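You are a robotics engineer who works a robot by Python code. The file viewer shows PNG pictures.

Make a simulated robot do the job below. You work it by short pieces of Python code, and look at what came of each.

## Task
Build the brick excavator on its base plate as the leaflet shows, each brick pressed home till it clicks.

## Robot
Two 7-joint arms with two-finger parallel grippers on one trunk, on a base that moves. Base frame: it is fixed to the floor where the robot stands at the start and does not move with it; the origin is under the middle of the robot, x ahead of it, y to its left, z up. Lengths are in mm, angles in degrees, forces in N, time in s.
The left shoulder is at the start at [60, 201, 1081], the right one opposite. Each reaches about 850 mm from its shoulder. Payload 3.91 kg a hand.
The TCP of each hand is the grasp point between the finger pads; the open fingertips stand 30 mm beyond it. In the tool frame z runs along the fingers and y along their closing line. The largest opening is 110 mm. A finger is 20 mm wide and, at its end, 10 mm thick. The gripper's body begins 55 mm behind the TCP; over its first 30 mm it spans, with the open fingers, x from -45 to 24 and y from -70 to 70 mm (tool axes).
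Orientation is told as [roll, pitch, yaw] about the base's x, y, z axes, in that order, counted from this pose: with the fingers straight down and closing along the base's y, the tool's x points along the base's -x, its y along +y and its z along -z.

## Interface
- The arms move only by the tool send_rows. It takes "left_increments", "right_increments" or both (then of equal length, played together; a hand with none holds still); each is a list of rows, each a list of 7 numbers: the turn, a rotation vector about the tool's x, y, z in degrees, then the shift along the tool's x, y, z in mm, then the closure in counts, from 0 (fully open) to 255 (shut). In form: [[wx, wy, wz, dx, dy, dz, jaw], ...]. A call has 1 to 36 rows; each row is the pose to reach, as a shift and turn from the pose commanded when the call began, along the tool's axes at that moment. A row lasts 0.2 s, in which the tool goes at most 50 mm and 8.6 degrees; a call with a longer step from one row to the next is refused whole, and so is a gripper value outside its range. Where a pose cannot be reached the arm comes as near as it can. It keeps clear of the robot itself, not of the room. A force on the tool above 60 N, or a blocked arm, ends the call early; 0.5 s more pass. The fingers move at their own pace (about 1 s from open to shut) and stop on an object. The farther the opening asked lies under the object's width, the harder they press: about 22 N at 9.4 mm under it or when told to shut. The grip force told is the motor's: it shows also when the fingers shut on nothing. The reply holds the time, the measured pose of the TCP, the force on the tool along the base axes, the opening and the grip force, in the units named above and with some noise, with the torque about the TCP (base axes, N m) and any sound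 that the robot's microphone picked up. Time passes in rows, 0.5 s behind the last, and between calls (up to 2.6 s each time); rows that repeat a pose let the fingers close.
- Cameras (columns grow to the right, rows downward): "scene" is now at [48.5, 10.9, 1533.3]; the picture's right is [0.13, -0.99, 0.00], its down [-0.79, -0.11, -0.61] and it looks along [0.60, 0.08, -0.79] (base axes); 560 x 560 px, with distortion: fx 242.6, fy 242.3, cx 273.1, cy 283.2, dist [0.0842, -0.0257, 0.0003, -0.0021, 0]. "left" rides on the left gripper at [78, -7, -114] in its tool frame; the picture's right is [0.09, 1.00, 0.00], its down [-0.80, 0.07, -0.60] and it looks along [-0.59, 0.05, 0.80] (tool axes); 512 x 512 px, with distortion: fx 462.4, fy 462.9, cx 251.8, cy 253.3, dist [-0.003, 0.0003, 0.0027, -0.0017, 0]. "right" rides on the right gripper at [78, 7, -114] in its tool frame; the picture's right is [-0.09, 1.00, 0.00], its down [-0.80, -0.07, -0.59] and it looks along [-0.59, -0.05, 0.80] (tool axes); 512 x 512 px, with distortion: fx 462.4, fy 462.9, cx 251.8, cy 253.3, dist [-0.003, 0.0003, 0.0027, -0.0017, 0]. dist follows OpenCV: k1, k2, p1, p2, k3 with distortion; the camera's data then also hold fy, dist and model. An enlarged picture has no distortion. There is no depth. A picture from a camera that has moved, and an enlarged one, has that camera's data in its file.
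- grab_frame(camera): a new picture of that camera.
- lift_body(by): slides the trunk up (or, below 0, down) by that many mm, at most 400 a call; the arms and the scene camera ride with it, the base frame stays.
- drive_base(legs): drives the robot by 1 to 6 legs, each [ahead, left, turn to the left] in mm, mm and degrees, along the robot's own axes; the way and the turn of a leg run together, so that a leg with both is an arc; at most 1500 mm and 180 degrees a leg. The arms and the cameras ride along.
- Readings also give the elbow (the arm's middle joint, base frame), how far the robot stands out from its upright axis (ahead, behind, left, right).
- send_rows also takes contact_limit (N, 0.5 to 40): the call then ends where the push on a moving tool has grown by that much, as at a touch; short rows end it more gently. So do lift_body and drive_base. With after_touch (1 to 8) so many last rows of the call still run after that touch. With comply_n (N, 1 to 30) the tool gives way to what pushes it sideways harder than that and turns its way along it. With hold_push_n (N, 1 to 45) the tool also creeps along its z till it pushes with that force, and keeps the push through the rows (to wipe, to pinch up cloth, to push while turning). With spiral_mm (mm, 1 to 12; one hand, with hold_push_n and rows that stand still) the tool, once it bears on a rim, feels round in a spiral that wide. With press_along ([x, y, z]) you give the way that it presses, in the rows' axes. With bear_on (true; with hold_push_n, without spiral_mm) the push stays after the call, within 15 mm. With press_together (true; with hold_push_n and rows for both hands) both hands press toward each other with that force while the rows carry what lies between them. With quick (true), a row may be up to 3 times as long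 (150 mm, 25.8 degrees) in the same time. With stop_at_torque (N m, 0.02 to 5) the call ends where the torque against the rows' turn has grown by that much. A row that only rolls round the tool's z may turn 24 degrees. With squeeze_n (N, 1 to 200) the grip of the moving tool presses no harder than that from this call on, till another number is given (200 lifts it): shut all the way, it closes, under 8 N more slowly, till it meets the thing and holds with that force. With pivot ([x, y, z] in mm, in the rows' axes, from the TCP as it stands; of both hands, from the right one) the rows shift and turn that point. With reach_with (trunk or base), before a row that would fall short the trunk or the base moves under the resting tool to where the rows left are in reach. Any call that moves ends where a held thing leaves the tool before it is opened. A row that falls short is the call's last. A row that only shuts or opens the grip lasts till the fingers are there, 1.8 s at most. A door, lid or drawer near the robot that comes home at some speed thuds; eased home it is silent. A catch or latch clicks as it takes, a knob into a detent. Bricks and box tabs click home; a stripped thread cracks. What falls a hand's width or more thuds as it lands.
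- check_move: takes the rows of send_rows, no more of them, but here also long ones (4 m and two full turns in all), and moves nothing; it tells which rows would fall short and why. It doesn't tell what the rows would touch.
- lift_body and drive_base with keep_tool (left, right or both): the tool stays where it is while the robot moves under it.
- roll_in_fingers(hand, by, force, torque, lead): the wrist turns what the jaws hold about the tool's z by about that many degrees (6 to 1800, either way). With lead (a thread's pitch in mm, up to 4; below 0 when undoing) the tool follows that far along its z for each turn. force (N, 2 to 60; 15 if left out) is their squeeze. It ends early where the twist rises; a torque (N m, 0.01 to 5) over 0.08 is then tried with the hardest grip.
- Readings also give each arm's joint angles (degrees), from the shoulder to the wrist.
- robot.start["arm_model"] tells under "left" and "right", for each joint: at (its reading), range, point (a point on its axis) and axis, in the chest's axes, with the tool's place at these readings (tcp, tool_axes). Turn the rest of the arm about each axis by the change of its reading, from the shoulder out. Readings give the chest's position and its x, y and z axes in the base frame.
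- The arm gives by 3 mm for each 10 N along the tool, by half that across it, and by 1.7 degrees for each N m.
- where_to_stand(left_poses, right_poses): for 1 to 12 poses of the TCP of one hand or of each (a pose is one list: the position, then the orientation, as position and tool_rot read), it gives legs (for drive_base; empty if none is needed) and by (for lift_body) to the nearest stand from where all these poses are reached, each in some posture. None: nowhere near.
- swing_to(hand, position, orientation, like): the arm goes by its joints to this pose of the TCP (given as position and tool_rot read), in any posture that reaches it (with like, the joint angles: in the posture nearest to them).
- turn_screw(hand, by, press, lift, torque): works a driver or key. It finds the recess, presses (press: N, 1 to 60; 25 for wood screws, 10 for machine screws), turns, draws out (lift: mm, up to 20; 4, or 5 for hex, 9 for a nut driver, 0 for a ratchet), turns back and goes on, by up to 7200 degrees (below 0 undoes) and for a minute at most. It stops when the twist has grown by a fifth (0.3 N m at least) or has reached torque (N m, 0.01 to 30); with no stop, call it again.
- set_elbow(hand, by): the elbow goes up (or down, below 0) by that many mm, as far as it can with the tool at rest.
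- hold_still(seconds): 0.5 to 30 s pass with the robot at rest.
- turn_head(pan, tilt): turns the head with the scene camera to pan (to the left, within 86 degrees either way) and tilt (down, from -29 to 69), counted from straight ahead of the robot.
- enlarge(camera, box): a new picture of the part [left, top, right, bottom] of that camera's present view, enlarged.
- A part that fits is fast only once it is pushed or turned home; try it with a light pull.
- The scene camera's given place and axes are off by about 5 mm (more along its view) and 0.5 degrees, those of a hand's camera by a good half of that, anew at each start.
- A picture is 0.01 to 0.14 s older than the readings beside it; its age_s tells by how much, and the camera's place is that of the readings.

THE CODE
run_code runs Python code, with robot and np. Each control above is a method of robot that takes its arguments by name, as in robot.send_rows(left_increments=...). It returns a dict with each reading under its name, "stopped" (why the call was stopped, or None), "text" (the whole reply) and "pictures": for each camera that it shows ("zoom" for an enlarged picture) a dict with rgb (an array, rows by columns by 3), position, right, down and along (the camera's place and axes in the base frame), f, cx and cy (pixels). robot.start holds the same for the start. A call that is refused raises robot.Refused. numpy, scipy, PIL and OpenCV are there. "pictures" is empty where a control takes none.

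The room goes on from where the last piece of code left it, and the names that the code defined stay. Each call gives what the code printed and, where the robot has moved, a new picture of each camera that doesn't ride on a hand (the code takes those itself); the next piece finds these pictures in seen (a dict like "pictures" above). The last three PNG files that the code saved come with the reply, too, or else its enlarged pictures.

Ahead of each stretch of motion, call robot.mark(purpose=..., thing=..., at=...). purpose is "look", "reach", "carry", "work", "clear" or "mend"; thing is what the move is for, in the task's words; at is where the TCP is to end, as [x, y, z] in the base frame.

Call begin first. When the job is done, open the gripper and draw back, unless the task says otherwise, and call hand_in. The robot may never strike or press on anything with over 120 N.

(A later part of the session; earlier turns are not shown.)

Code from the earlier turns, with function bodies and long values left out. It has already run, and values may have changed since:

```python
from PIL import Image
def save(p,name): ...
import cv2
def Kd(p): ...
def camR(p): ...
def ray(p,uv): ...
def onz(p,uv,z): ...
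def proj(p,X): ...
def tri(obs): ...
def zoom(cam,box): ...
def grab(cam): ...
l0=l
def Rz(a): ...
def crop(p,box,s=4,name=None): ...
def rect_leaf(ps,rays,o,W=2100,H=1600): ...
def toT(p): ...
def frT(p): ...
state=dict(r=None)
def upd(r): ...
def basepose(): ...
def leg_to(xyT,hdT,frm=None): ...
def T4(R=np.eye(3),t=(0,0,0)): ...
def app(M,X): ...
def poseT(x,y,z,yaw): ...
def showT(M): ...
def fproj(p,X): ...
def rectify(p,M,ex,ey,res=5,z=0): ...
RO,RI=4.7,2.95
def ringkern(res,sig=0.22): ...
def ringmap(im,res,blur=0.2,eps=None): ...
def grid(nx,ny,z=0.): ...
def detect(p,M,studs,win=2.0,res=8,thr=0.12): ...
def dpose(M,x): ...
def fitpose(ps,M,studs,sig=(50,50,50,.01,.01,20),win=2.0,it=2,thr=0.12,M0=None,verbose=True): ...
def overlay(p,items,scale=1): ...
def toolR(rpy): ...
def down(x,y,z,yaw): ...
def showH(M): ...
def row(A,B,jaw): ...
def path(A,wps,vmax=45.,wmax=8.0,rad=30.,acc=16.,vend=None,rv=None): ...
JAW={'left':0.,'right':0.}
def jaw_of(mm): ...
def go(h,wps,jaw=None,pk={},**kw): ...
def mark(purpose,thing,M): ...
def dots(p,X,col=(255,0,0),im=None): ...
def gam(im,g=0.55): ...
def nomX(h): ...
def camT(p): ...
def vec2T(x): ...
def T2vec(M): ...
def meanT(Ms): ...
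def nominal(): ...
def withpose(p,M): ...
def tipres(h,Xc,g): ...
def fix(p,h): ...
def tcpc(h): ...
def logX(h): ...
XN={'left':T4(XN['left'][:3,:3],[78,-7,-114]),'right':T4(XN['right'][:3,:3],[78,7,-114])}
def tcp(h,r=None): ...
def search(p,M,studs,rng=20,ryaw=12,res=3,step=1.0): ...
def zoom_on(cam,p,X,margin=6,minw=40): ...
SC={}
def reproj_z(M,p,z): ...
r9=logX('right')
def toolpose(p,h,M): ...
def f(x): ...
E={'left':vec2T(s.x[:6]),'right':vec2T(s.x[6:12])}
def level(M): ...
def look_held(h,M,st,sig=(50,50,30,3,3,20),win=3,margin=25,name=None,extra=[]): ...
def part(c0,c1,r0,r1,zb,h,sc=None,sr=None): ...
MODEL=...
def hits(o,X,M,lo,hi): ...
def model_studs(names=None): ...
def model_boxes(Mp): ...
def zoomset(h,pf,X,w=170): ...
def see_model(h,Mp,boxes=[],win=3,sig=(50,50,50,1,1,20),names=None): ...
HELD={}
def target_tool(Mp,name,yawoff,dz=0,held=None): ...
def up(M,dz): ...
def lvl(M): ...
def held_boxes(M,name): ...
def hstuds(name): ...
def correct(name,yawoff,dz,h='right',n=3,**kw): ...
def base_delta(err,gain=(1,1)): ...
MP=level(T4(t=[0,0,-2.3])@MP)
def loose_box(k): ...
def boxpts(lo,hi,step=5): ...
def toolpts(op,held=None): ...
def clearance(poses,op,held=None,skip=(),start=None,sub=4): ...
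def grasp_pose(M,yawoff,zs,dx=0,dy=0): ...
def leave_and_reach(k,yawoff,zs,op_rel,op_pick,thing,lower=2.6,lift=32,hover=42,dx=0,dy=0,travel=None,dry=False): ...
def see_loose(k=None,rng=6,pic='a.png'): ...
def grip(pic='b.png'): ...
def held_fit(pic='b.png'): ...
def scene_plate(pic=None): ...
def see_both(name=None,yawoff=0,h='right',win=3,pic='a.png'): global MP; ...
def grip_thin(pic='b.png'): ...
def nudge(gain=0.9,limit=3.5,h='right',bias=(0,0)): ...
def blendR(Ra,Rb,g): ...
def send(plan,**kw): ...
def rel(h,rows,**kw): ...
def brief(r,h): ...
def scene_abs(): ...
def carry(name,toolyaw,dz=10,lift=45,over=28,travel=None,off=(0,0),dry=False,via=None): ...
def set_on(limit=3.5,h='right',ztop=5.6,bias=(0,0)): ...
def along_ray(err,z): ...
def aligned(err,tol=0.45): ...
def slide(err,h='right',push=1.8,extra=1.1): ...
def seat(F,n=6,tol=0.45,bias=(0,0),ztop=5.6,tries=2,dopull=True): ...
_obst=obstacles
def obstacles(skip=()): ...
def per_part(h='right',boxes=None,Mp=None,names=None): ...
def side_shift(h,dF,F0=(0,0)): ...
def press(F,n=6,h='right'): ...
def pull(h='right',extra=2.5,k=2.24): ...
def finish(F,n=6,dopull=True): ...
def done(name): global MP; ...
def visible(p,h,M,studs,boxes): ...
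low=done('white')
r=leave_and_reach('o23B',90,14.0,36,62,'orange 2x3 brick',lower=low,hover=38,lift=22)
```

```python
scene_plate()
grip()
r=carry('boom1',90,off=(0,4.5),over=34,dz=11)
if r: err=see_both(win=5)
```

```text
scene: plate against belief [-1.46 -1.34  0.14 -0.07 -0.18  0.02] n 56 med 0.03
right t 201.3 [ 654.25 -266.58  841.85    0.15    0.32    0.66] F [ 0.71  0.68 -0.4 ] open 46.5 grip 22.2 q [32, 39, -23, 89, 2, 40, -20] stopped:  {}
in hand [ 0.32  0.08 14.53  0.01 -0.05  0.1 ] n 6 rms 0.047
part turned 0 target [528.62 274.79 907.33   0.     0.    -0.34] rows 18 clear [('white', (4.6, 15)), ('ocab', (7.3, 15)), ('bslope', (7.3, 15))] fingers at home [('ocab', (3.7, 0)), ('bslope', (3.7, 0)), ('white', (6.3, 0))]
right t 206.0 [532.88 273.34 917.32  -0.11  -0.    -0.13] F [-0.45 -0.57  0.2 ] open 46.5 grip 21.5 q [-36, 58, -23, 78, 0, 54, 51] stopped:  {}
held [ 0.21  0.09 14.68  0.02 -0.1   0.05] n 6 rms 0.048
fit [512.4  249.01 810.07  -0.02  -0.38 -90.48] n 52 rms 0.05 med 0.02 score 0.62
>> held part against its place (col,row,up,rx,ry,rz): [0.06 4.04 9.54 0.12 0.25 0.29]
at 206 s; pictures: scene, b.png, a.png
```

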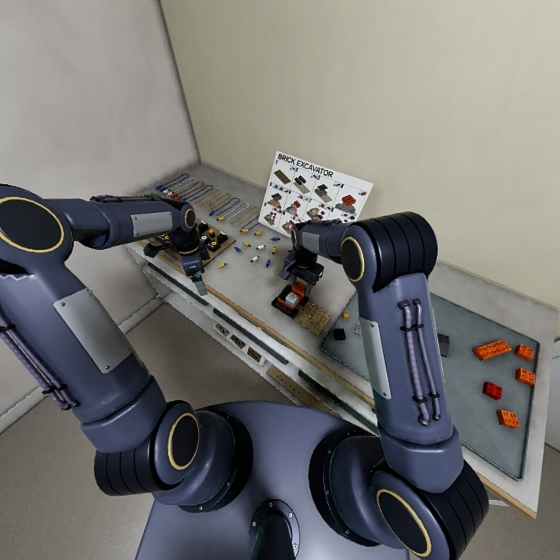

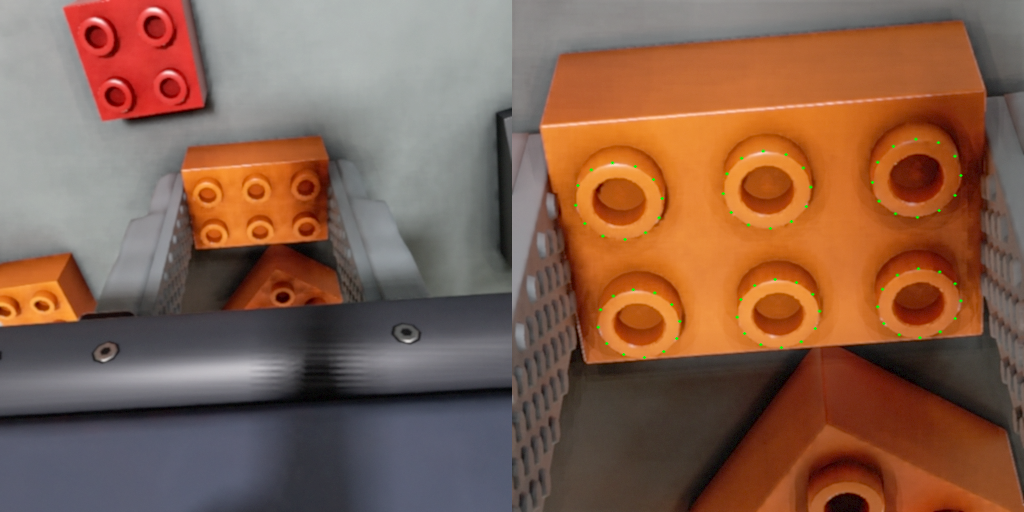

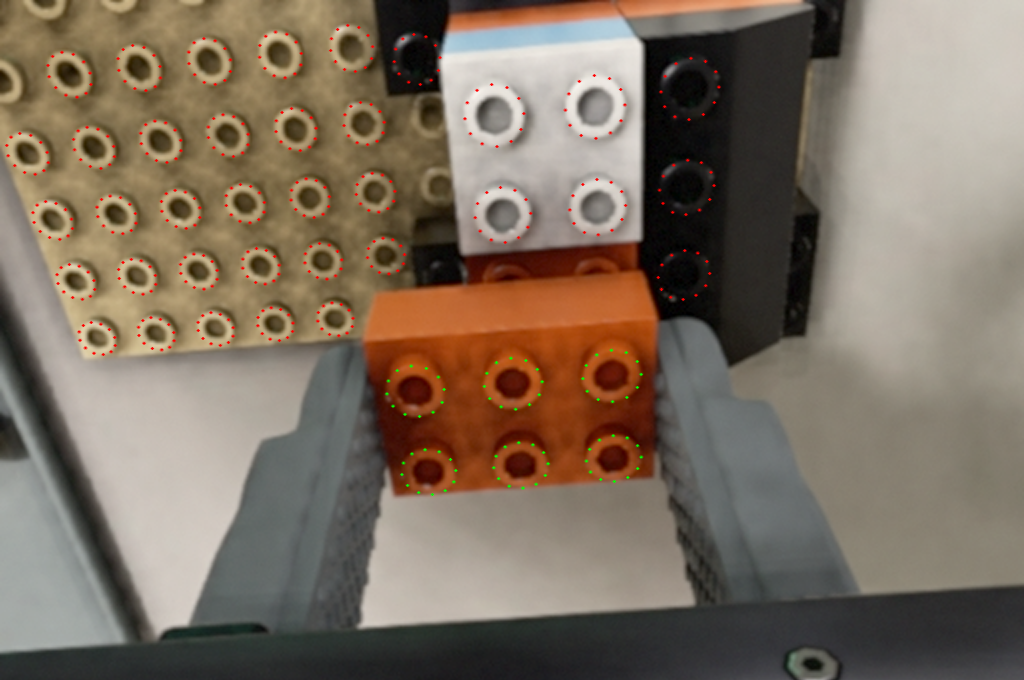

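```python
GUIDE=[False]
def set_on(limit=3.5,h='right',ztop=5.6,bias=(0,0)):
    name=HELD['name']; A=tcp(h); B0=target_tool(MP@T4(t=[bias[0],bias[1],0]),name,0,0); v=T2vec(np.linalg.inv(A)@B0); dz=v[2]
    c=v[:2]-np.sign(v[:2])*np.minimum(0.35*np.abs(v[:2]),1.1)
    def rw(z,t=1): return [v[3]*.4,v[4]*.4,v[5]*.6,c[0]*t,c[1]*t,dz-z,JAW[h]]
    z0_=min(dz-0.2,ztop+1.5); rows=[rw(z0_)]+[rw(z) for z in np.arange(min(z0_-1,ztop),-3.5,-1.5)]
    if GUIDE[0]: rows=[rw(6.0,.45),rw(5.4,.8)]+[rw(z) for z in np.arange(5.0,-3.5,-1.5)]; GUIDE[0]=False
    mark('work',HELD['thing'],B0)
    return rel(h,rows,contact_limit=limit)
GUIDE[0]=True
ok=seat(19,n=5,bias=(0,-0.6))
```

```text
right t 207.7 [528.85 272.14 911.84  -0.16  -0.01  -0.55] F [ 0.07  0.19 -0.3 ] open 46.5 grip 22.2 q [-36, 58, -23, 79, 1, 53, 52] stopped: stopped in row 6 (right hand): the force on the tool changed by as much as was asked; the  {}
held [ 0.21  0.08 14.66  0.02 -0.09  0.05] n 6 rms 0.047
fit [511.95 249.51 809.34   0.04  -0.33 -90.38] n 49 rms 0.05 med 0.02 score 0.62
>> held part against its place (col,row,up,rx,ry,rz): [ 1.72  0.61  4.76  0.07  0.16 -0.21]
LOG hover [0.06 4.04] got [1.72 0.61 4.76]
right t 208.9 [526.55 276.97 910.36  -0.13  -0.03  -0.66] F [ 0.16 -0.93  4.8 ] open 46.5 grip 22.1 q [-36, 59, -23, 78, 1, 53, 52] stopped:  {}
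held [ 0.21  0.07 14.67  0.02 -0.1   0.05] n 6 rms 0.047
fit [510.21 252.57 809.06  -0.02  -0.34 -90.69] n 43 rms 0.03 med 0.02 score 0.64
>> held part against its place (col,row,up,rx,ry,rz): [-0.12 -0.18  3.58  0.15  0.19 -0.02]
right t 210.0 [527.   275.84 907.04   0.    -0.17  -0.6 ] F [ 0.21 -3.21 20.  ] open 46.5 grip 21.7 q [-36, 59, -22, 78, 1, 53, 52] stopped:  {'heard': 'click'}
held [ 0.18  0.07 14.66  0.02 -0.09  0.05] n 6 rms 0.046
fit [510.76 251.68 808.92   0.05  -0.24 -90.66] n 67 rms 0.04 med 0.02 score 0.62
>> held part against its place (col,row,up,rx,ry,rz): [-0.06 -0.09  0.34  0.21  0.23  0.  ]
right t 210.9 [525.63 275.88 910.34  -0.18  -0.01  -0.54] F [ 0.8   0.65 -1.9 ] open 46.5 grip 21.7 q [-36, 59, -23, 78, 1, 53, 52] stopped:  {}
held [ 0.19  0.08 14.66  0.02 -0.09  0.05] n 6 rms 0.045
fit [509.15 251.42 812.21  -0.11  -0.38 -90.6 ] n 45 rms 0.05 med 0.02 score 0.62
>> held part against its place (col,row,up,rx,ry,rz): [-0.1  -0.12  0.47  0.21  0.18  0.02]
HOME
at 211 s; pictures: scene, a.png
```

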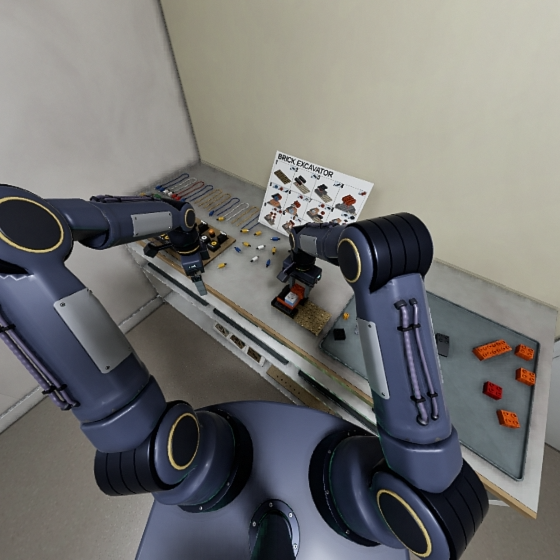

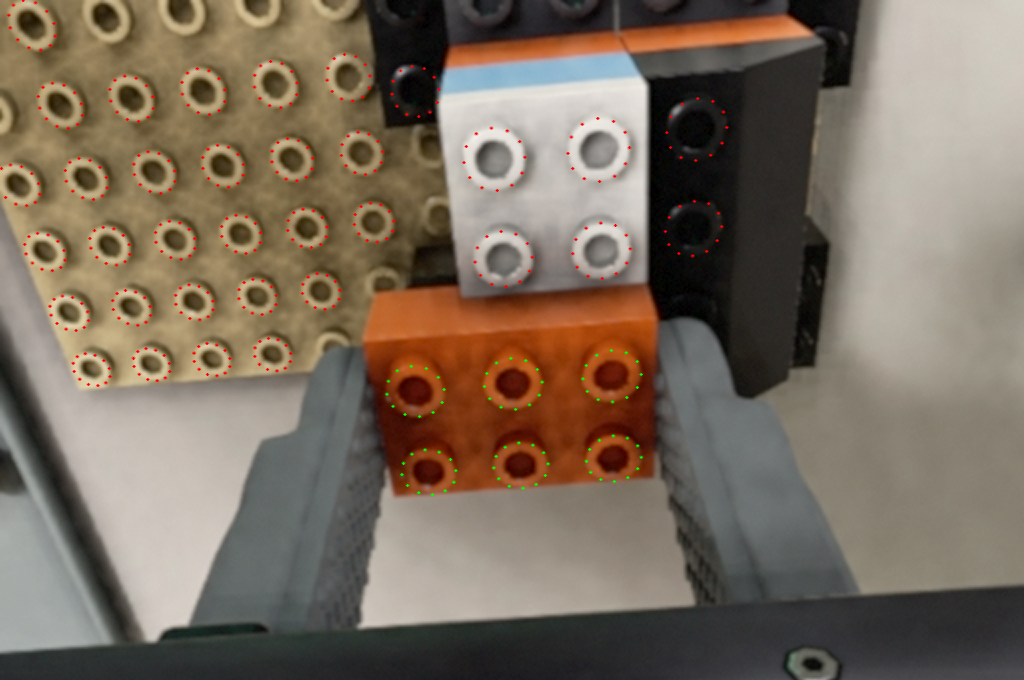

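```python
low=done('boom1')
r=leave_and_reach('gslope',180,14.3,58,46,'dark grey slope brick',lower=low,hover=38,lift=32,dx=13)
see_loose()
pf=fix(grab('right'),'right'); M=SC['gslope']
im=gam(pf['rgb']).copy()
for X in ([(-16,-16,-4.4),(16,-16,-4.4),(16,16,-4.4),(-16,16,-4.4)],[(-16,-16,-23.6),(48,-16,-23.6),(48,16,-23.6),(-16,16,-23.6)]):
    for u in fproj(pf,app(M,X)): cv2.circle(im,(int(u[0]+.5),int(u[1]+.5)),2,(255,0,0),-1)
Image.fromarray(cv2.resize(im[:300,120:400],None,fx=2.5,fy=2.5,interpolation=cv2.INTER_CUBIC)).save('b.png')
```

```text
lifted 2.3
rows 15 clear [('boom1', (2.8, 1)), ('bslope', (6.6, 0)), ('white', (8.3, 0))] [('boom1', (17.2, 0)), ('gslope', (23.4, 11)), ('ocab', (38.9, 0))]
right t 211.8 [527.15 276.22 909.8   -0.11  -0.13  -0.57] F [-0.58 -0.09  0.  ] open 57.6 grip 0.1 q [-36, 59, -23, 78, 1, 53, 52] stopped:  {}
right t 216.0 [ 663.18 -161.53  877.86    0.1     0.17   14.62] F [ 0.08  0.72 -0.2 ] open 45.7 grip 0.1 q [17, 36, -23, 93, -5, 42, -16] stopped:  {}
fit [ 675.69 -157.64  826.44   -0.      0.   -165.61] n 4 rms 0.01 med 0.01 score 0.65
moved by [-0.2  -1.58  0.14 -0.    0.   -0.29] score 0.56
grasp clearance [('o26', (44.8, 0)), ('red', (90.7, 0)), ('o22C', (134.2, 0))]
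at 216 s; pictures: scene, a.png, b.png
```

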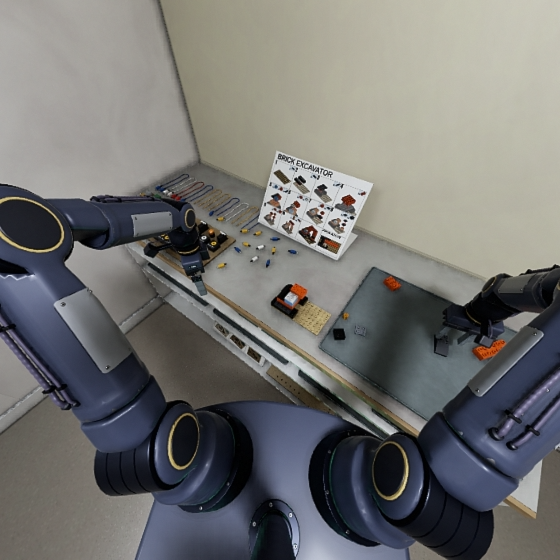

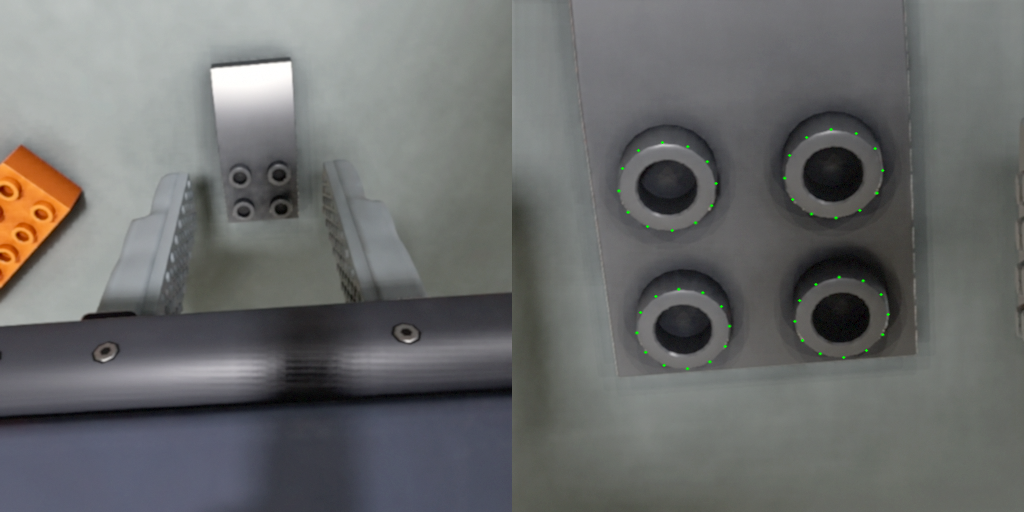

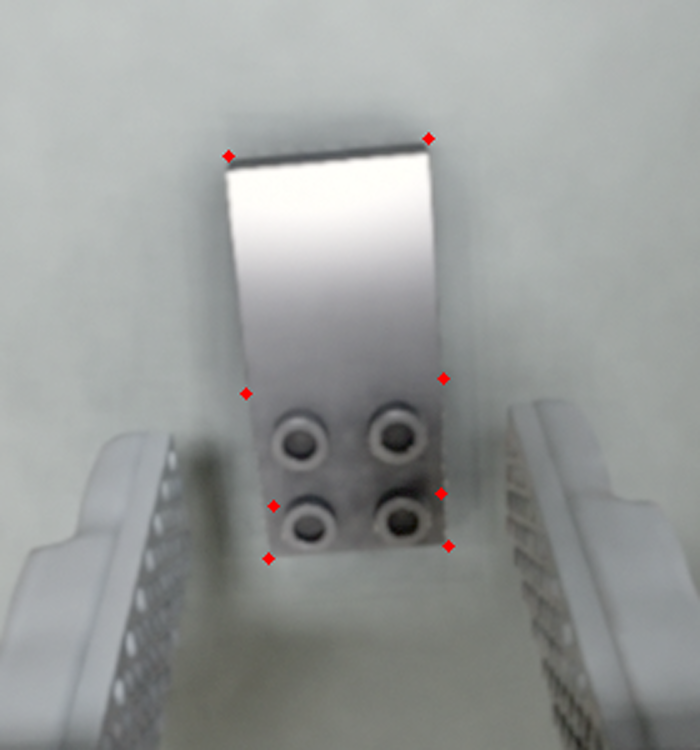

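```python
scene_plate()
grip()
r=carry('gslope',0,over=34,dz=10)
if r: err=see_both(win=5)
```

```text
scene: plate against belief [ 0.47 -0.01 -0.45 -0.07 -0.27 -0.07] n 55 med 0.04
right t 218.5 [ 662.17 -159.92  840.85   -0.01    0.26   14.36] F [-0.76 -0.02  0.1 ] open 30.6 grip 22.0 q [19, 41, -22, 92, -4, 38, -17] stopped:  {}
in hand [-13.64   0.04  14.46  -0.01  -0.02   0.22] n 4 rms 0.035
part turned 180 target [524.54 200.89 843.26   0.     0.   -90.38] rows 18 clear [('base', (6.3, 15)), ('trackF', (16.0, 15)), ('boom1', (21.4, 13))] fingers at home [('base', (3.7, 0)), ('boom1', (26.9, 0)), ('trackF', (40.1, 0))]
right t 223.1 [525.88 202.6  852.04   0.15  -0.26 -90.09] F [-0.61 -0.18  1.  ] open 30.6 grip 22.0 q [-45, 65, -45, 93, 32, 43, 112] stopped:  {}
held [-13.91  -0.01  14.73   0.01  -0.     0.14] n 4 rms 0.021
fit [511.96 251.75 809.47  -0.03  -0.12 -90.65] n 5 rms 0.00 med 0.00 score 0.47
>> held part against its place (col,row,up,rx,ry,rz): [-0.98 -1.36  8.58  0.18 -0.15  0.43]
at 223 s; pictures: scene, b.png, a.png
```

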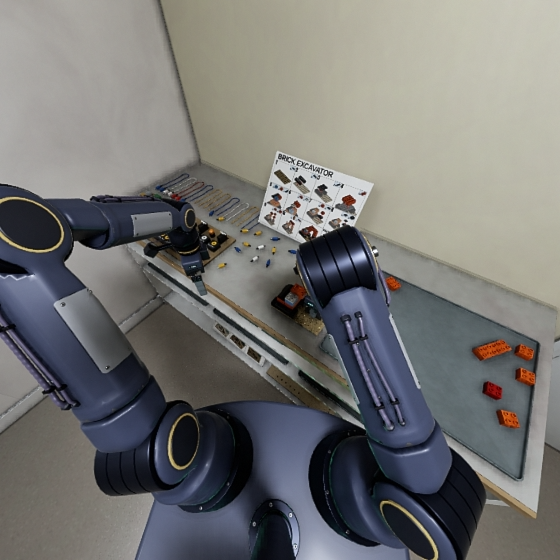

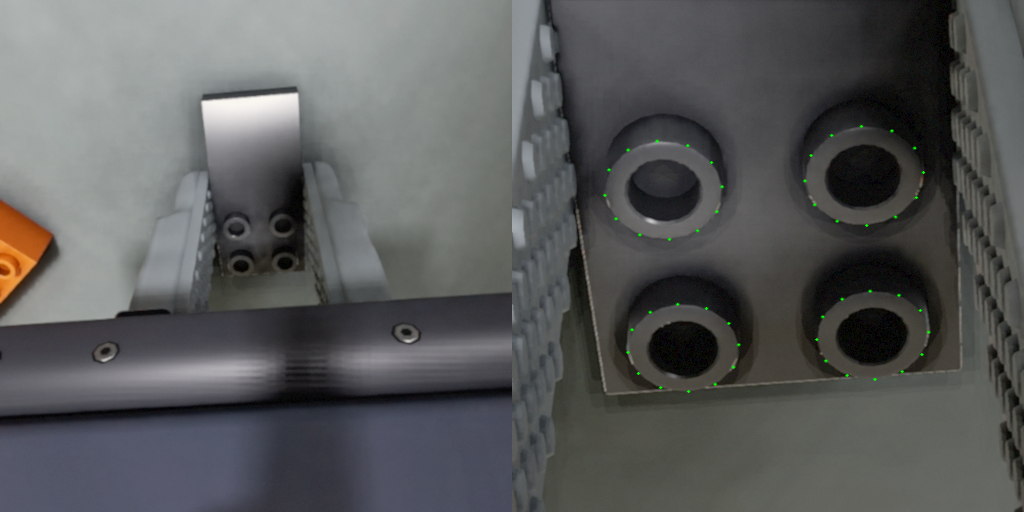

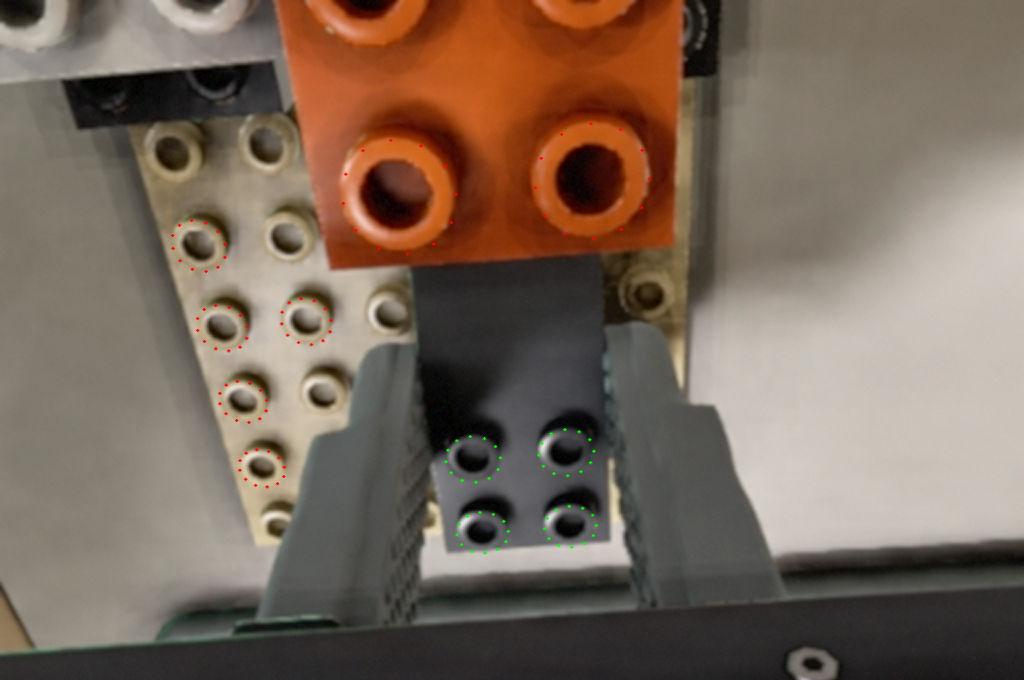

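```python
def visible(p,h,M,studs,boxes):
    a=np.linspace(0,2*np.pi,9)[:-1]; ring=np.c_[np.cos(a),np.sin(a),0*a]*RO
    X=app(M,(studs[:,None]+ring[None]).reshape(-1,3)); o=np.array(p['position']); bad=np.zeros(len(X),bool)
    boxes=list(boxes)
    if h:
        T=camT(p)@np.linalg.inv(XN[h]@E[h]); w=state['r'][h+'_opening']/2; wi=w+1.5
        boxes+=[(T,[-10,wi,-60],[10,w+9.5,29]),(T,[-10,-w-9.5,-60],[10,-wi,29]),(T,[-10,wi,-60],[10,w+14,5]),(T,[-10,-w-14,-60],[10,-wi,5])]
        Xt=app(np.linalg.inv(T),X); ct=(XN[h]@E[h])[:3,3]
        bad|=(ct[0]-Xt[:,0])/(Xt[:,2]-ct[2])>0.93
    for Mb,lo,hi in boxes: bad|=hits(o,X,Mb,np.array(lo),np.array(hi))
    u=fproj(p,X); N=p['rgb'].shape[0]; bad|=(u.min(1)<2)|(u.max(1)>N-3)
    return bad.reshape(len(studs),-1).sum(1)==0
ok=seat(28,n=6)
```

```text
right t 224.9 [527.03 201.9  847.05   0.13  -0.27 -90.56] F [ 0.02 -0.22 -0.8 ] open 30.6 grip 21.6 q [-44, 66, -45, 93, 32, 42, 113] stopped: stopped in row 6 (right hand): the force on the tool changed by as much as was asked; the  {}
held [-13.86   0.    14.67   0.01  -0.     0.15] n 4 rms 0.018
fit [511.75 252.   809.63  -0.07  -0.1  -90.75] n 5 rms 0.00 med 0.00 score 0.48
>> held part against its place (col,row,up,rx,ry,rz): [-0.14 -0.01  3.52  0.18 -0.17  0.04]
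LOG hover [-0.98 -1.36] got [-0.14 -0.01  3.52]
right t 226.3 [527.2  202.13 842.52   0.25  -0.11 -90.59] F [-2.35 -2.07 24.5 ] open 30.4 grip 22.2 q [-44, 66, -45, 93, 33, 42, 112] stopped:  {'heard': 'click'}
held [-14.26  -0.    13.64   0.02   0.03   0.1 ] n 4 rms 0.030
fit [511.95 252.24 809.85  -0.12  -0.02 -90.77] n 5 rms 0.01 med 0.00 score 0.48
>> held part against its place (col,row,up,rx,ry,rz): [ 0.19 -0.01 -0.13  0.34 -0.06  0.09]
right t 227.1 [524.42 201.08 845.07   0.11  -0.5  -90.6 ] F [-0.11  0.26 -1.7 ] open 30.8 grip 21.8 q [-45, 66, -45, 93, 32, 42, 113] stopped:  {}
held [-14.26   0.02  13.27   0.02   0.03   0.09] n 4 rms 0.027
fit [509.7  250.64 811.35  -0.12  -0.02 -91.2 ] n 2 rms 0.01 med 0.01 score 0.26
>> held part against its place (col,row,up,rx,ry,rz): [-0.37 -0.08  1.38  0.21 -0.45  0.51]
CAME OFF
at 227 s; pictures: scene, a.png
```

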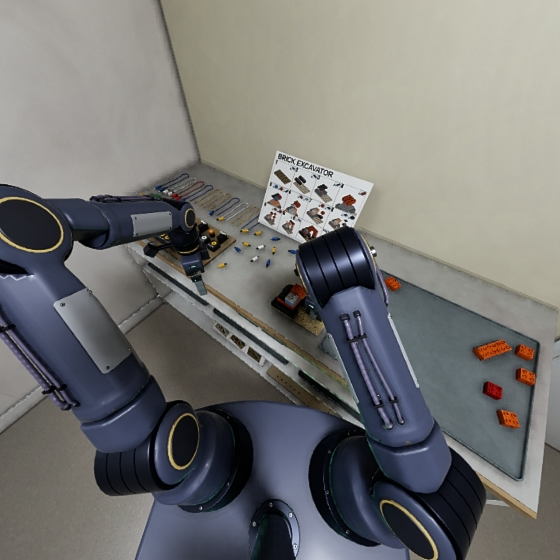

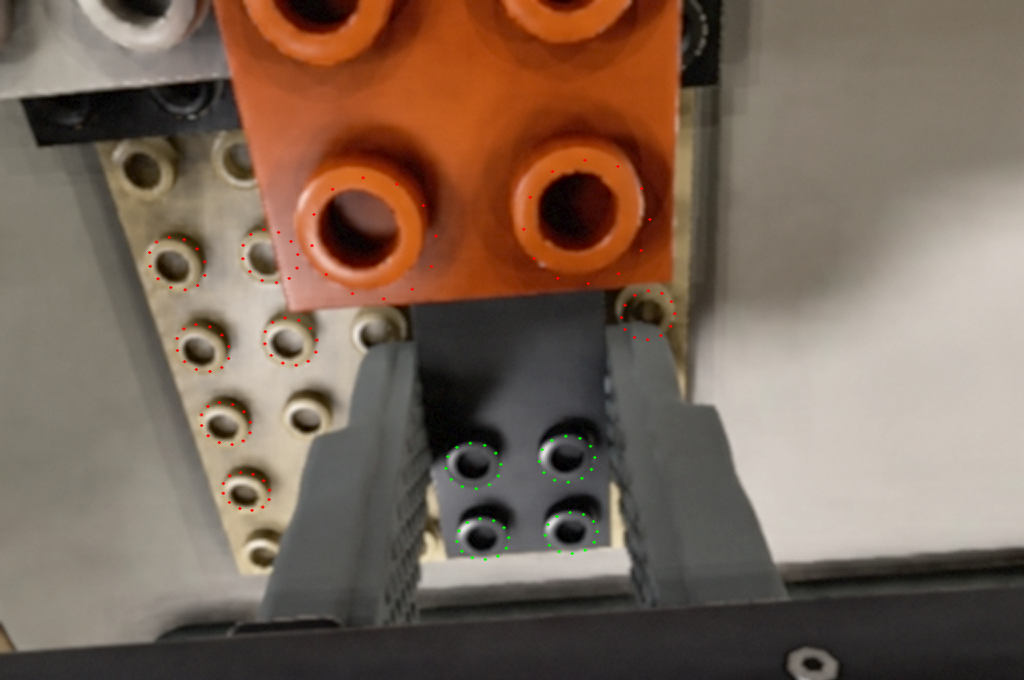

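```python
def rigid_guess():
    global MP
    MP=tcp('right')@HELD['G']@T4(t=-MODEL[HELD['name']]['c'])
rigid_guess(); err=see_both()
def finish(F,n=6,dopull=True):
    r=press(F,n); clicked='click' in str(r.get('heard'))
    if clicked: rigid_guess()
    err=see_both()
    if clicked and err[2]<0.9:
        if dopull:
            r=pull(extra=3.0); rigid_guess(); err=see_both()
        print('HOME' if err[2]<0.9 else 'CAME OFF'); return err[2]<0.9
    print('NOT HOME'); return False
```

```text
held [-14.26   0.02  13.27   0.02   0.03   0.09] n 4 rms 0.028
fit [509.11 250.96 812.5   -0.1   -0.42 -90.76] n 5 rms 0.01 med 0.00 score 0.47
>> held part against its place (col,row,up,rx,ry,rz): [ 0.19  0.02 -0.22  0.19 -0.04  0.07]
at 227 s; pictures: a.png
```

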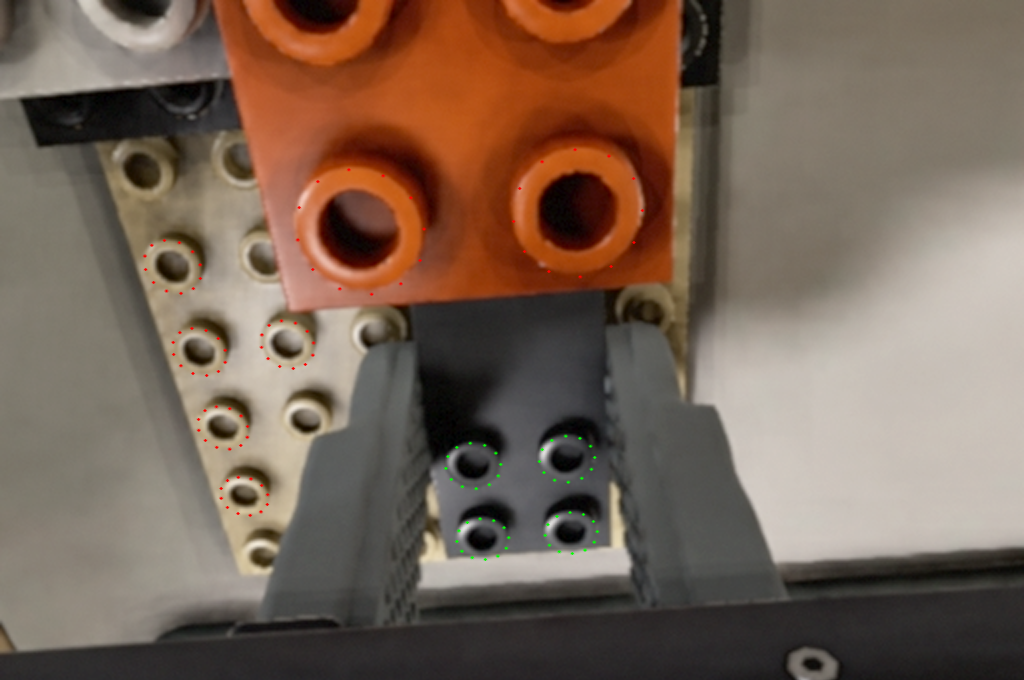

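```python
low=done('gslope')
r=leave_and_reach('o22D',0,13.5,43,44,'orange 2x2 brick',lower=low,hover=38,lift=36)
see_loose()
```

```text
lifted 3.2
rows 16 clear [('base', (4.9, 0)), ('gslope', (5.4, 1)), ('o22D', (22.2, 15))] [('o22D', (22.3, 12)), ('red', (25.1, 12)), ('gslope', (28.5, 0))]
right t 227.9 [525.95 202.53 843.22   0.11  -0.53 -90.64] F [ 0.56  0.31 -0.2 ] open 42.6 grip 0.0 q [-44, 66, -45, 93, 32, 42, 113] stopped:  {}
right t 232.0 [ 549.76 -340.5   876.44    0.08   -0.04  -66.79] F [-0.22 -0.56  0.9 ] open 43.7 grip 0.1 q [30, 28, -40, 104, 16, 36, 21] stopped:  {}
fit [ 549.38 -338.38  826.46    0.     -0.    -66.57] n 4 rms 0.01 med 0.01 score 0.59
moved by [-1.69  1.08  0.16  0.   -0.    0.27] score 0.52
grasp clearance [('red', (12.0, 0)), ('rimR', (25.7, 0)), ('rimN', (77.3, 0))]
at 232 s; pictures: scene, a.png
```

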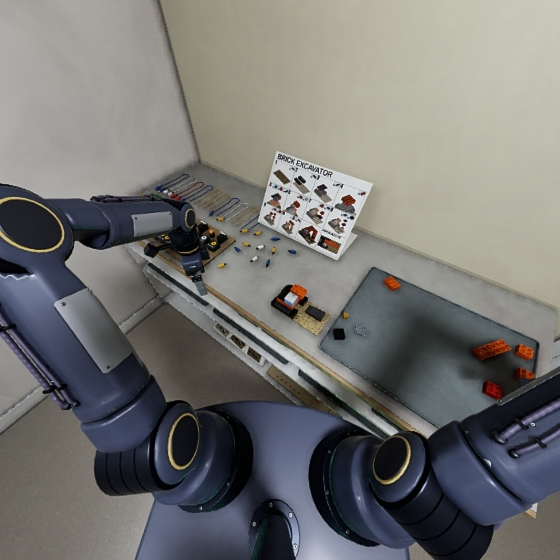

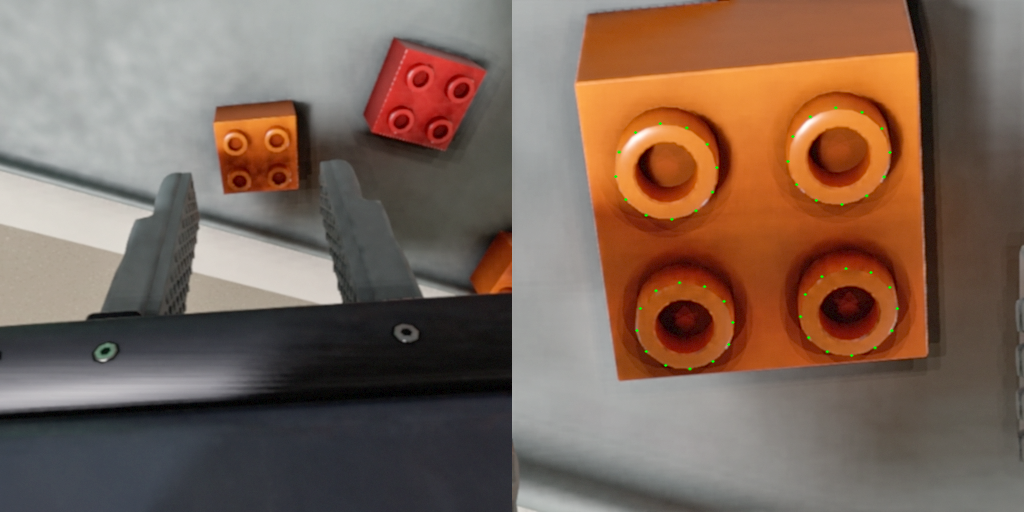

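```python
scene_plate()
grip()
r=carry('t1',90,over=28,dz=10)
if r: err=see_both(win=5)
```

```text
scene: plate against belief [-0.37 -0.3  -0.42 -0.08 -0.33 -0.02] n 43 med 0.04
right t 234.3 [ 551.23 -339.16  840.22   -0.05    0.06  -66.52] F [-0.42  0.82 -0.1 ] open 30.6 grip 22.3 q [34, 33, -36, 104, 19, 32, 18] stopped:  {}
in hand [ 0.45  0.09 13.71 -0.   -0.03  0.1 ] n 4 rms 0.048
part turned 90 target [524.72 186.66 861.71   0.     0.    -0.66] rows 17 clear [('gslope', (6.3, 14)), ('red', (23.0, 0)), ('base', (25.5, 14))] fingers at home [('gslope', (2.9, 0)), ('base', (22.1, 0)), ('boom1', (23.9, 0))]
right t 238.6 [523.24 187.21 872.78   0.17   0.07  -0.85] F [-0.26  0.43 -0.1 ] open 30.6 grip 21.6 q [-32, 53, -25, 96, 1, 39, 45] stopped:  {}
held [ 0.32  0.07 13.99 -0.   -0.06  0.18] n 4 rms 0.048
fit [509.84 250.22 808.91   0.37  -0.16 -90.68] n 25 rms 0.05 med 0.03 score 0.61
>> held part against its place (col,row,up,rx,ry,rz): [-1.14 -1.87 11.22 -0.38  0.34 -0.35]
at 239 s; pictures: scene, b.png, a.png
```

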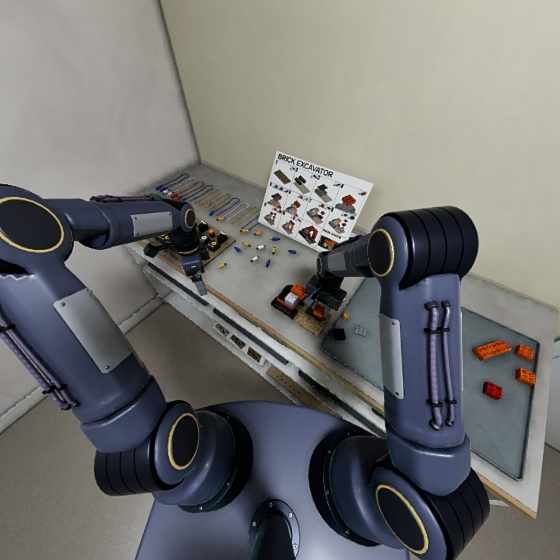

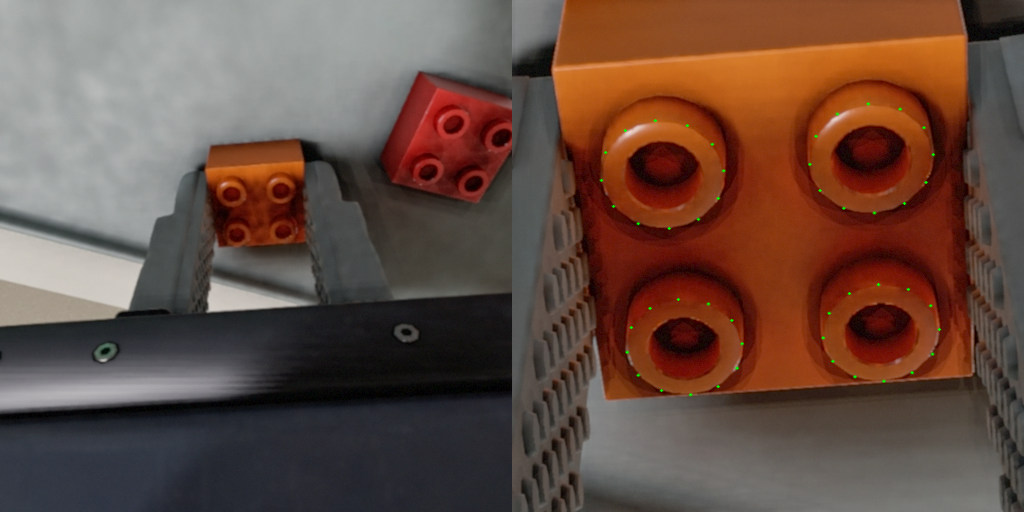

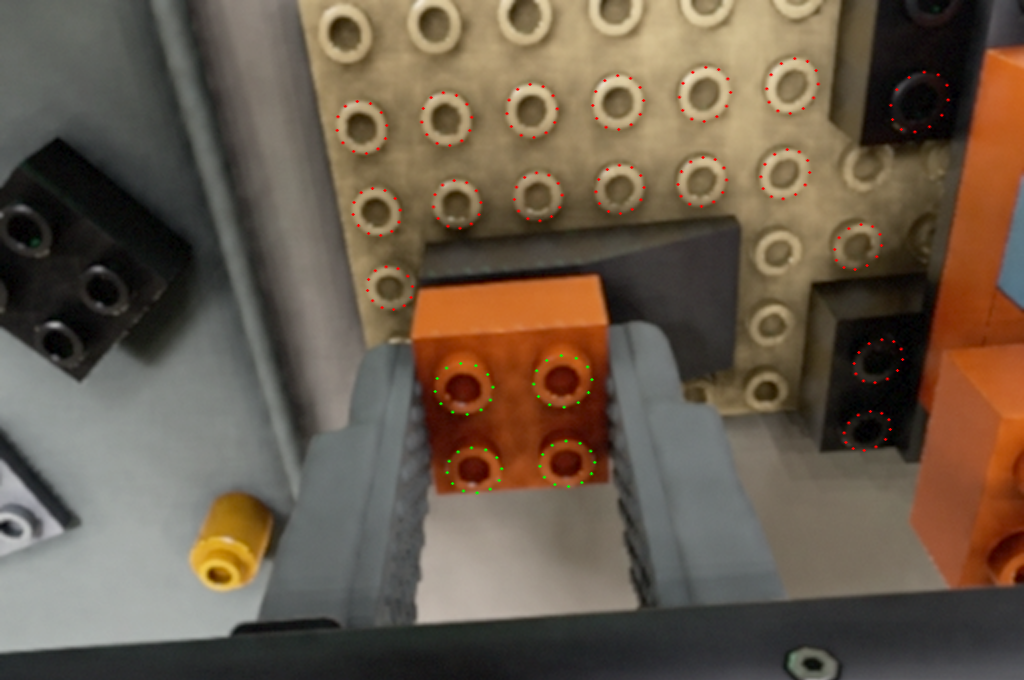

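```python
pC=fix(grab('right'),'right'); zC=fix(zoom('right',[0,40,190,230]),'right'); zC2=fix(zoom('right',[70,220,170,320]),'right')
ok=seat(19,n=5)
M,sc=search(zC2,SC['round'],grid(1,1),rng=6,ryaw=0); M,_=fitpose([zC2],M,grid(1,1),sig=(20,20,.01,.01,.01,.01),win=1.5); print(showT(SC['round']))
Image.fromarray(np.hstack([gam(zC['rgb']),gam(zC2['rgb'])])).save('b.png')
```

```text
right t 240.2 [525.6  187.26 865.52  -0.16  -0.14  -0.4 ] F [ 0.6   0.94 -0.6 ] open 30.6 grip 22.1 q [-32, 54, -25, 96, 0, 38, 45] stopped: stopped in row 6 (right hand): the force on the tool changed by as much as was asked; the  {}
held [ 0.27  0.08 14.06 -0.01 -0.06  0.19] n 4 rms 0.048
fit [510.22 251.31 809.83   0.29   0.03 -90.71] n 22 rms 0.06 med 0.02 score 0.60
>> held part against its place (col,row,up,rx,ry,rz): [-0.2   0.14  3.18 -0.08 -0.18  0.12]
LOG hover [-1.14 -1.87] got [-0.2   0.14  3.18]
right t 241.4 [525.42 187.64 861.28  -0.08  -0.13  -0.36] F [-0.62 -0.72 18.9 ] open 30.6 grip 22.7 q [-31, 54, -25, 96, 0, 38, 45] stopped:  {'heard': 'click'}
held [ 0.23  0.05 14.06 -0.01 -0.06  0.19] n 4 rms 0.045
fit [509.96 251.76 808.77   0.18   0.04 -90.71] n 21 rms 0.06 med 0.03 score 0.59
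>> held part against its place (col,row,up,rx,ry,rz): [-0.14  0.18  0.04 -0.   -0.11  0.17]
right t 242.2 [523.9  186.93 866.25  -0.4   -0.14  -0.32] F [ 0.33 -0.24 -0.8 ] open 30.6 grip 21.4 q [-32, 54, -25, 96, 0, 38, 45] stopped:  {}
held [ 0.24  0.06 14.04 -0.01 -0.05  0.19] n 4 rms 0.044
fit [508.39 250.57 812.64   0.17  -0.8  -90.66] n 22 rms 0.06 med 0.03 score 0.58
>> held part against its place (col,row,up,rx,ry,rz): [0.04 0.15 0.23 0.03 0.41 0.14]
HOME
fit [ 575.6   113.19  826.3     0.      0.   -104.59] n 1 rms 0.00 med 0.00 score 0.60
[ 574.5   113.91  826.3     0.      0.   -104.59]
at 242 s; pictures: scene, a.png, b.png
```

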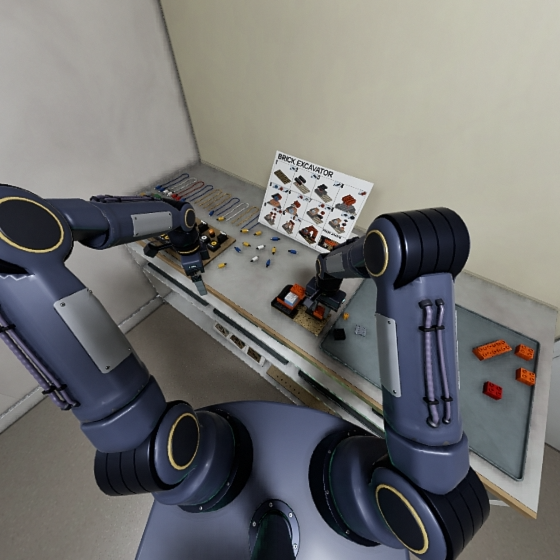

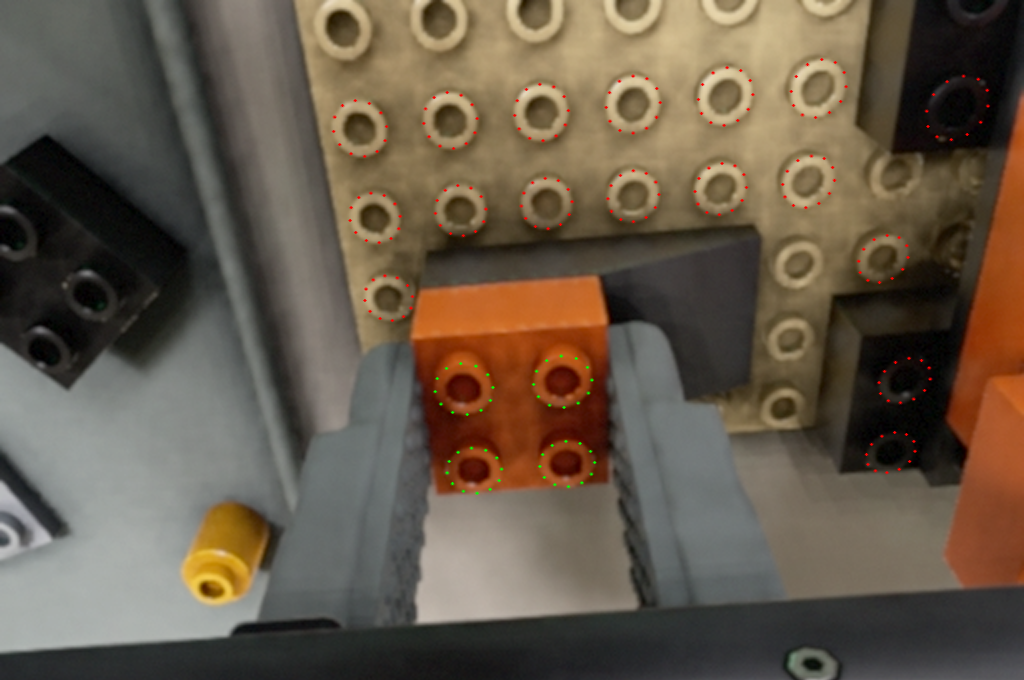

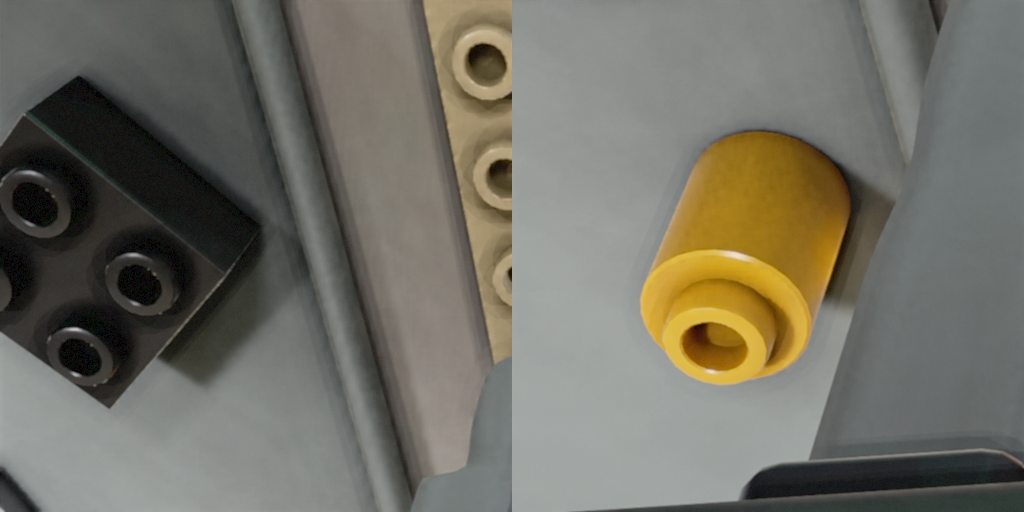

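```python
low=done('t1')
r9f=fix(r9,'right'); crop(dict(rgb=gam(r9['rgb'])),(380,40,512,300),4,'a.png')
for zz in (802,806,810,814):
    print(zz,toT(onz(zC,[(257,0),(312,200),(390,470)],zz))[:,:2].ravel(), toT(onz(fix(l0,'left'),[(250,10),(290,170),(322,285)],zz))[:,:2].ravel())
M,sc=search(zC,SC['black22'],grid(2,2),rng=6,ryaw=4); M,_=fitpose([zC],M,grid(2,2),sig=(20,20,1,.01,.01,5),win=1.5); print(showT(SC['black22'])); SC['black22']=M
```

```text
lifted 3.9
802 [474.65 131.04 503.39 130.81 552.48 131.09] [481.25 134.11 602.07 130.8  729.56 130.53]
806 [473.96 132.36 502.09 132.14 550.14 132.41] [480.67 134.31 600.08 131.03 726.07 130.76]
810 [473.27 133.67 500.8  133.46 547.8  133.73] [480.09 134.5  598.09 131.26 722.58 131.  ]
814 [472.59 134.99 499.5  134.78 545.47 135.04] [479.51 134.69 596.09 131.5  719.1  131.23]
fit [ 503.29  100.31  826.53    0.      0.   -141.91] n 3 rms 0.01 med 0.00 score 0.45
[ 502.05  100.75  826.3     0.      0.   -141.95]
at 242 s; pictures: a.png
```

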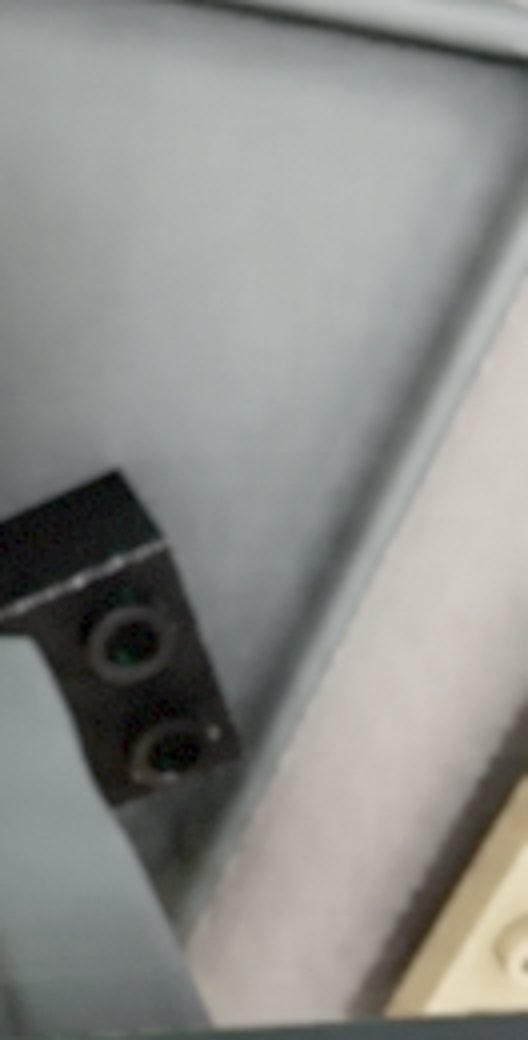

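```python
for zz in (802,806,810,814):
    print(zz,toT(onz(r9f,[(511,95),(486,143),(457,208)],zz))[:,:2].ravel())
for yo in (0,90,180,270):
    for zs in (14,16):
        G=grasp_pose(SC['black22'],yo,zs); X=toT(app(G,[[sx*10,sy*31.5,30] for sx in(1,-1) for sy in(1,-1)])); print(yo,zs,showH(G)[5].round(),'max Y',X[:,1].max().round(1),'tip z',X[0,2].round(1),clearance([G],43,skip=['black22','rimL'])[:2])
```

```text
802 [448.51 137.31 470.49 136.61 504.77 137.9 ]
806 [447.64 134.88 469.17 134.19 502.75 135.45]
810 [446.76 132.44 467.85 131.77 500.73 133.  ]
814 [445.89 130.01 466.53 129.35 498.71 130.56]
0 14 -142.0 max Y 131.3 tip z 810.5 [('gray', (20.0, 0)), ('base', (23.5, 0))]
0 16 -142.0 max Y 131.3 tip z 812.5 [('gray', (20.0, 0)), ('base', (23.7, 0))]
90 14 -52.0 max Y 127.6 tip z 810.5 [('base', (26.8, 0)), ('round', (27.3, 0))]
90 16 -52.0 max Y 127.6 tip z 812.5 [('base', (26.9, 0)), ('round', (27.9, 0))]
180 14 38.0 max Y 131.3 tip z 810.5 [('gray', (20.0, 0)), ('base', (23.5, 0))]
180 16 38.0 max Y 131.3 tip z 812.5 [('gray', (20.0, 0)), ('base', (23.7, 0))]
270 14 128.0 max Y 127.6 tip z 810.5 [('base', (26.8, 0)), ('round', (27.3, 0))]
270 16 128.0 max Y 127.6 tip z 812.5 [('base', (26.9, 0)), ('round', (27.9, 0))]
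at 242 s; pictures: none, as the robot has not moved
```

```python
def obstacles(skip=()):
    O=_obst(skip); Tt_=poseT(0,0,0,0)
    if 'rimN' in O: O['rimN']=(Tt_,[426,-396,795],[436,137,812])
    if 'rimL' in O: O['rimL']=(Tt_,[426,129.5,795],[848,137,812])
    return O
r=leave_and_reach('black22',90,15.5,43,43,'black 2x2 brick',lower=low,hover=36,lift=30)
see_loose()
```

```text
rows 11 clear [('t1', (4.9, 1)), ('gslope', (6.2, 0)), ('black22', (22.2, 10))] [('t1', (15.1, 1)), ('black22', (22.2, 7)), ('gslope', (34.3, 1))]
right t 243.0 [525.53 188.05 862.21  -0.45  -0.11  -0.35] F [0.34 0.83 0.9 ] open 42.8 grip 0.1 q [-32, 54, -25, 96, 0, 38, 45] stopped:  {}
right t 245.7 [504.13 100.   876.08  -0.01   0.09 -51.76] F [-0.13 -0.06  0.3 ] open 42.8 grip 0.1 q [-38, 47, -39, 113, 14, 31, 76] stopped:  {}
fit [ 503.89  102.78  825.5    -0.     -0.   -141.9 ] n 4 rms 0.02 med 0.02 score 0.41
moved by [ 0.6   2.47 -1.03 -0.   -0.    0.01] score 0.37
grasp clearance [('rimL', (-0.6, 0)), ('base', (24.4, 0)), ('round', (27.5, 0))]
at 246 s; pictures: scene, a.png
```

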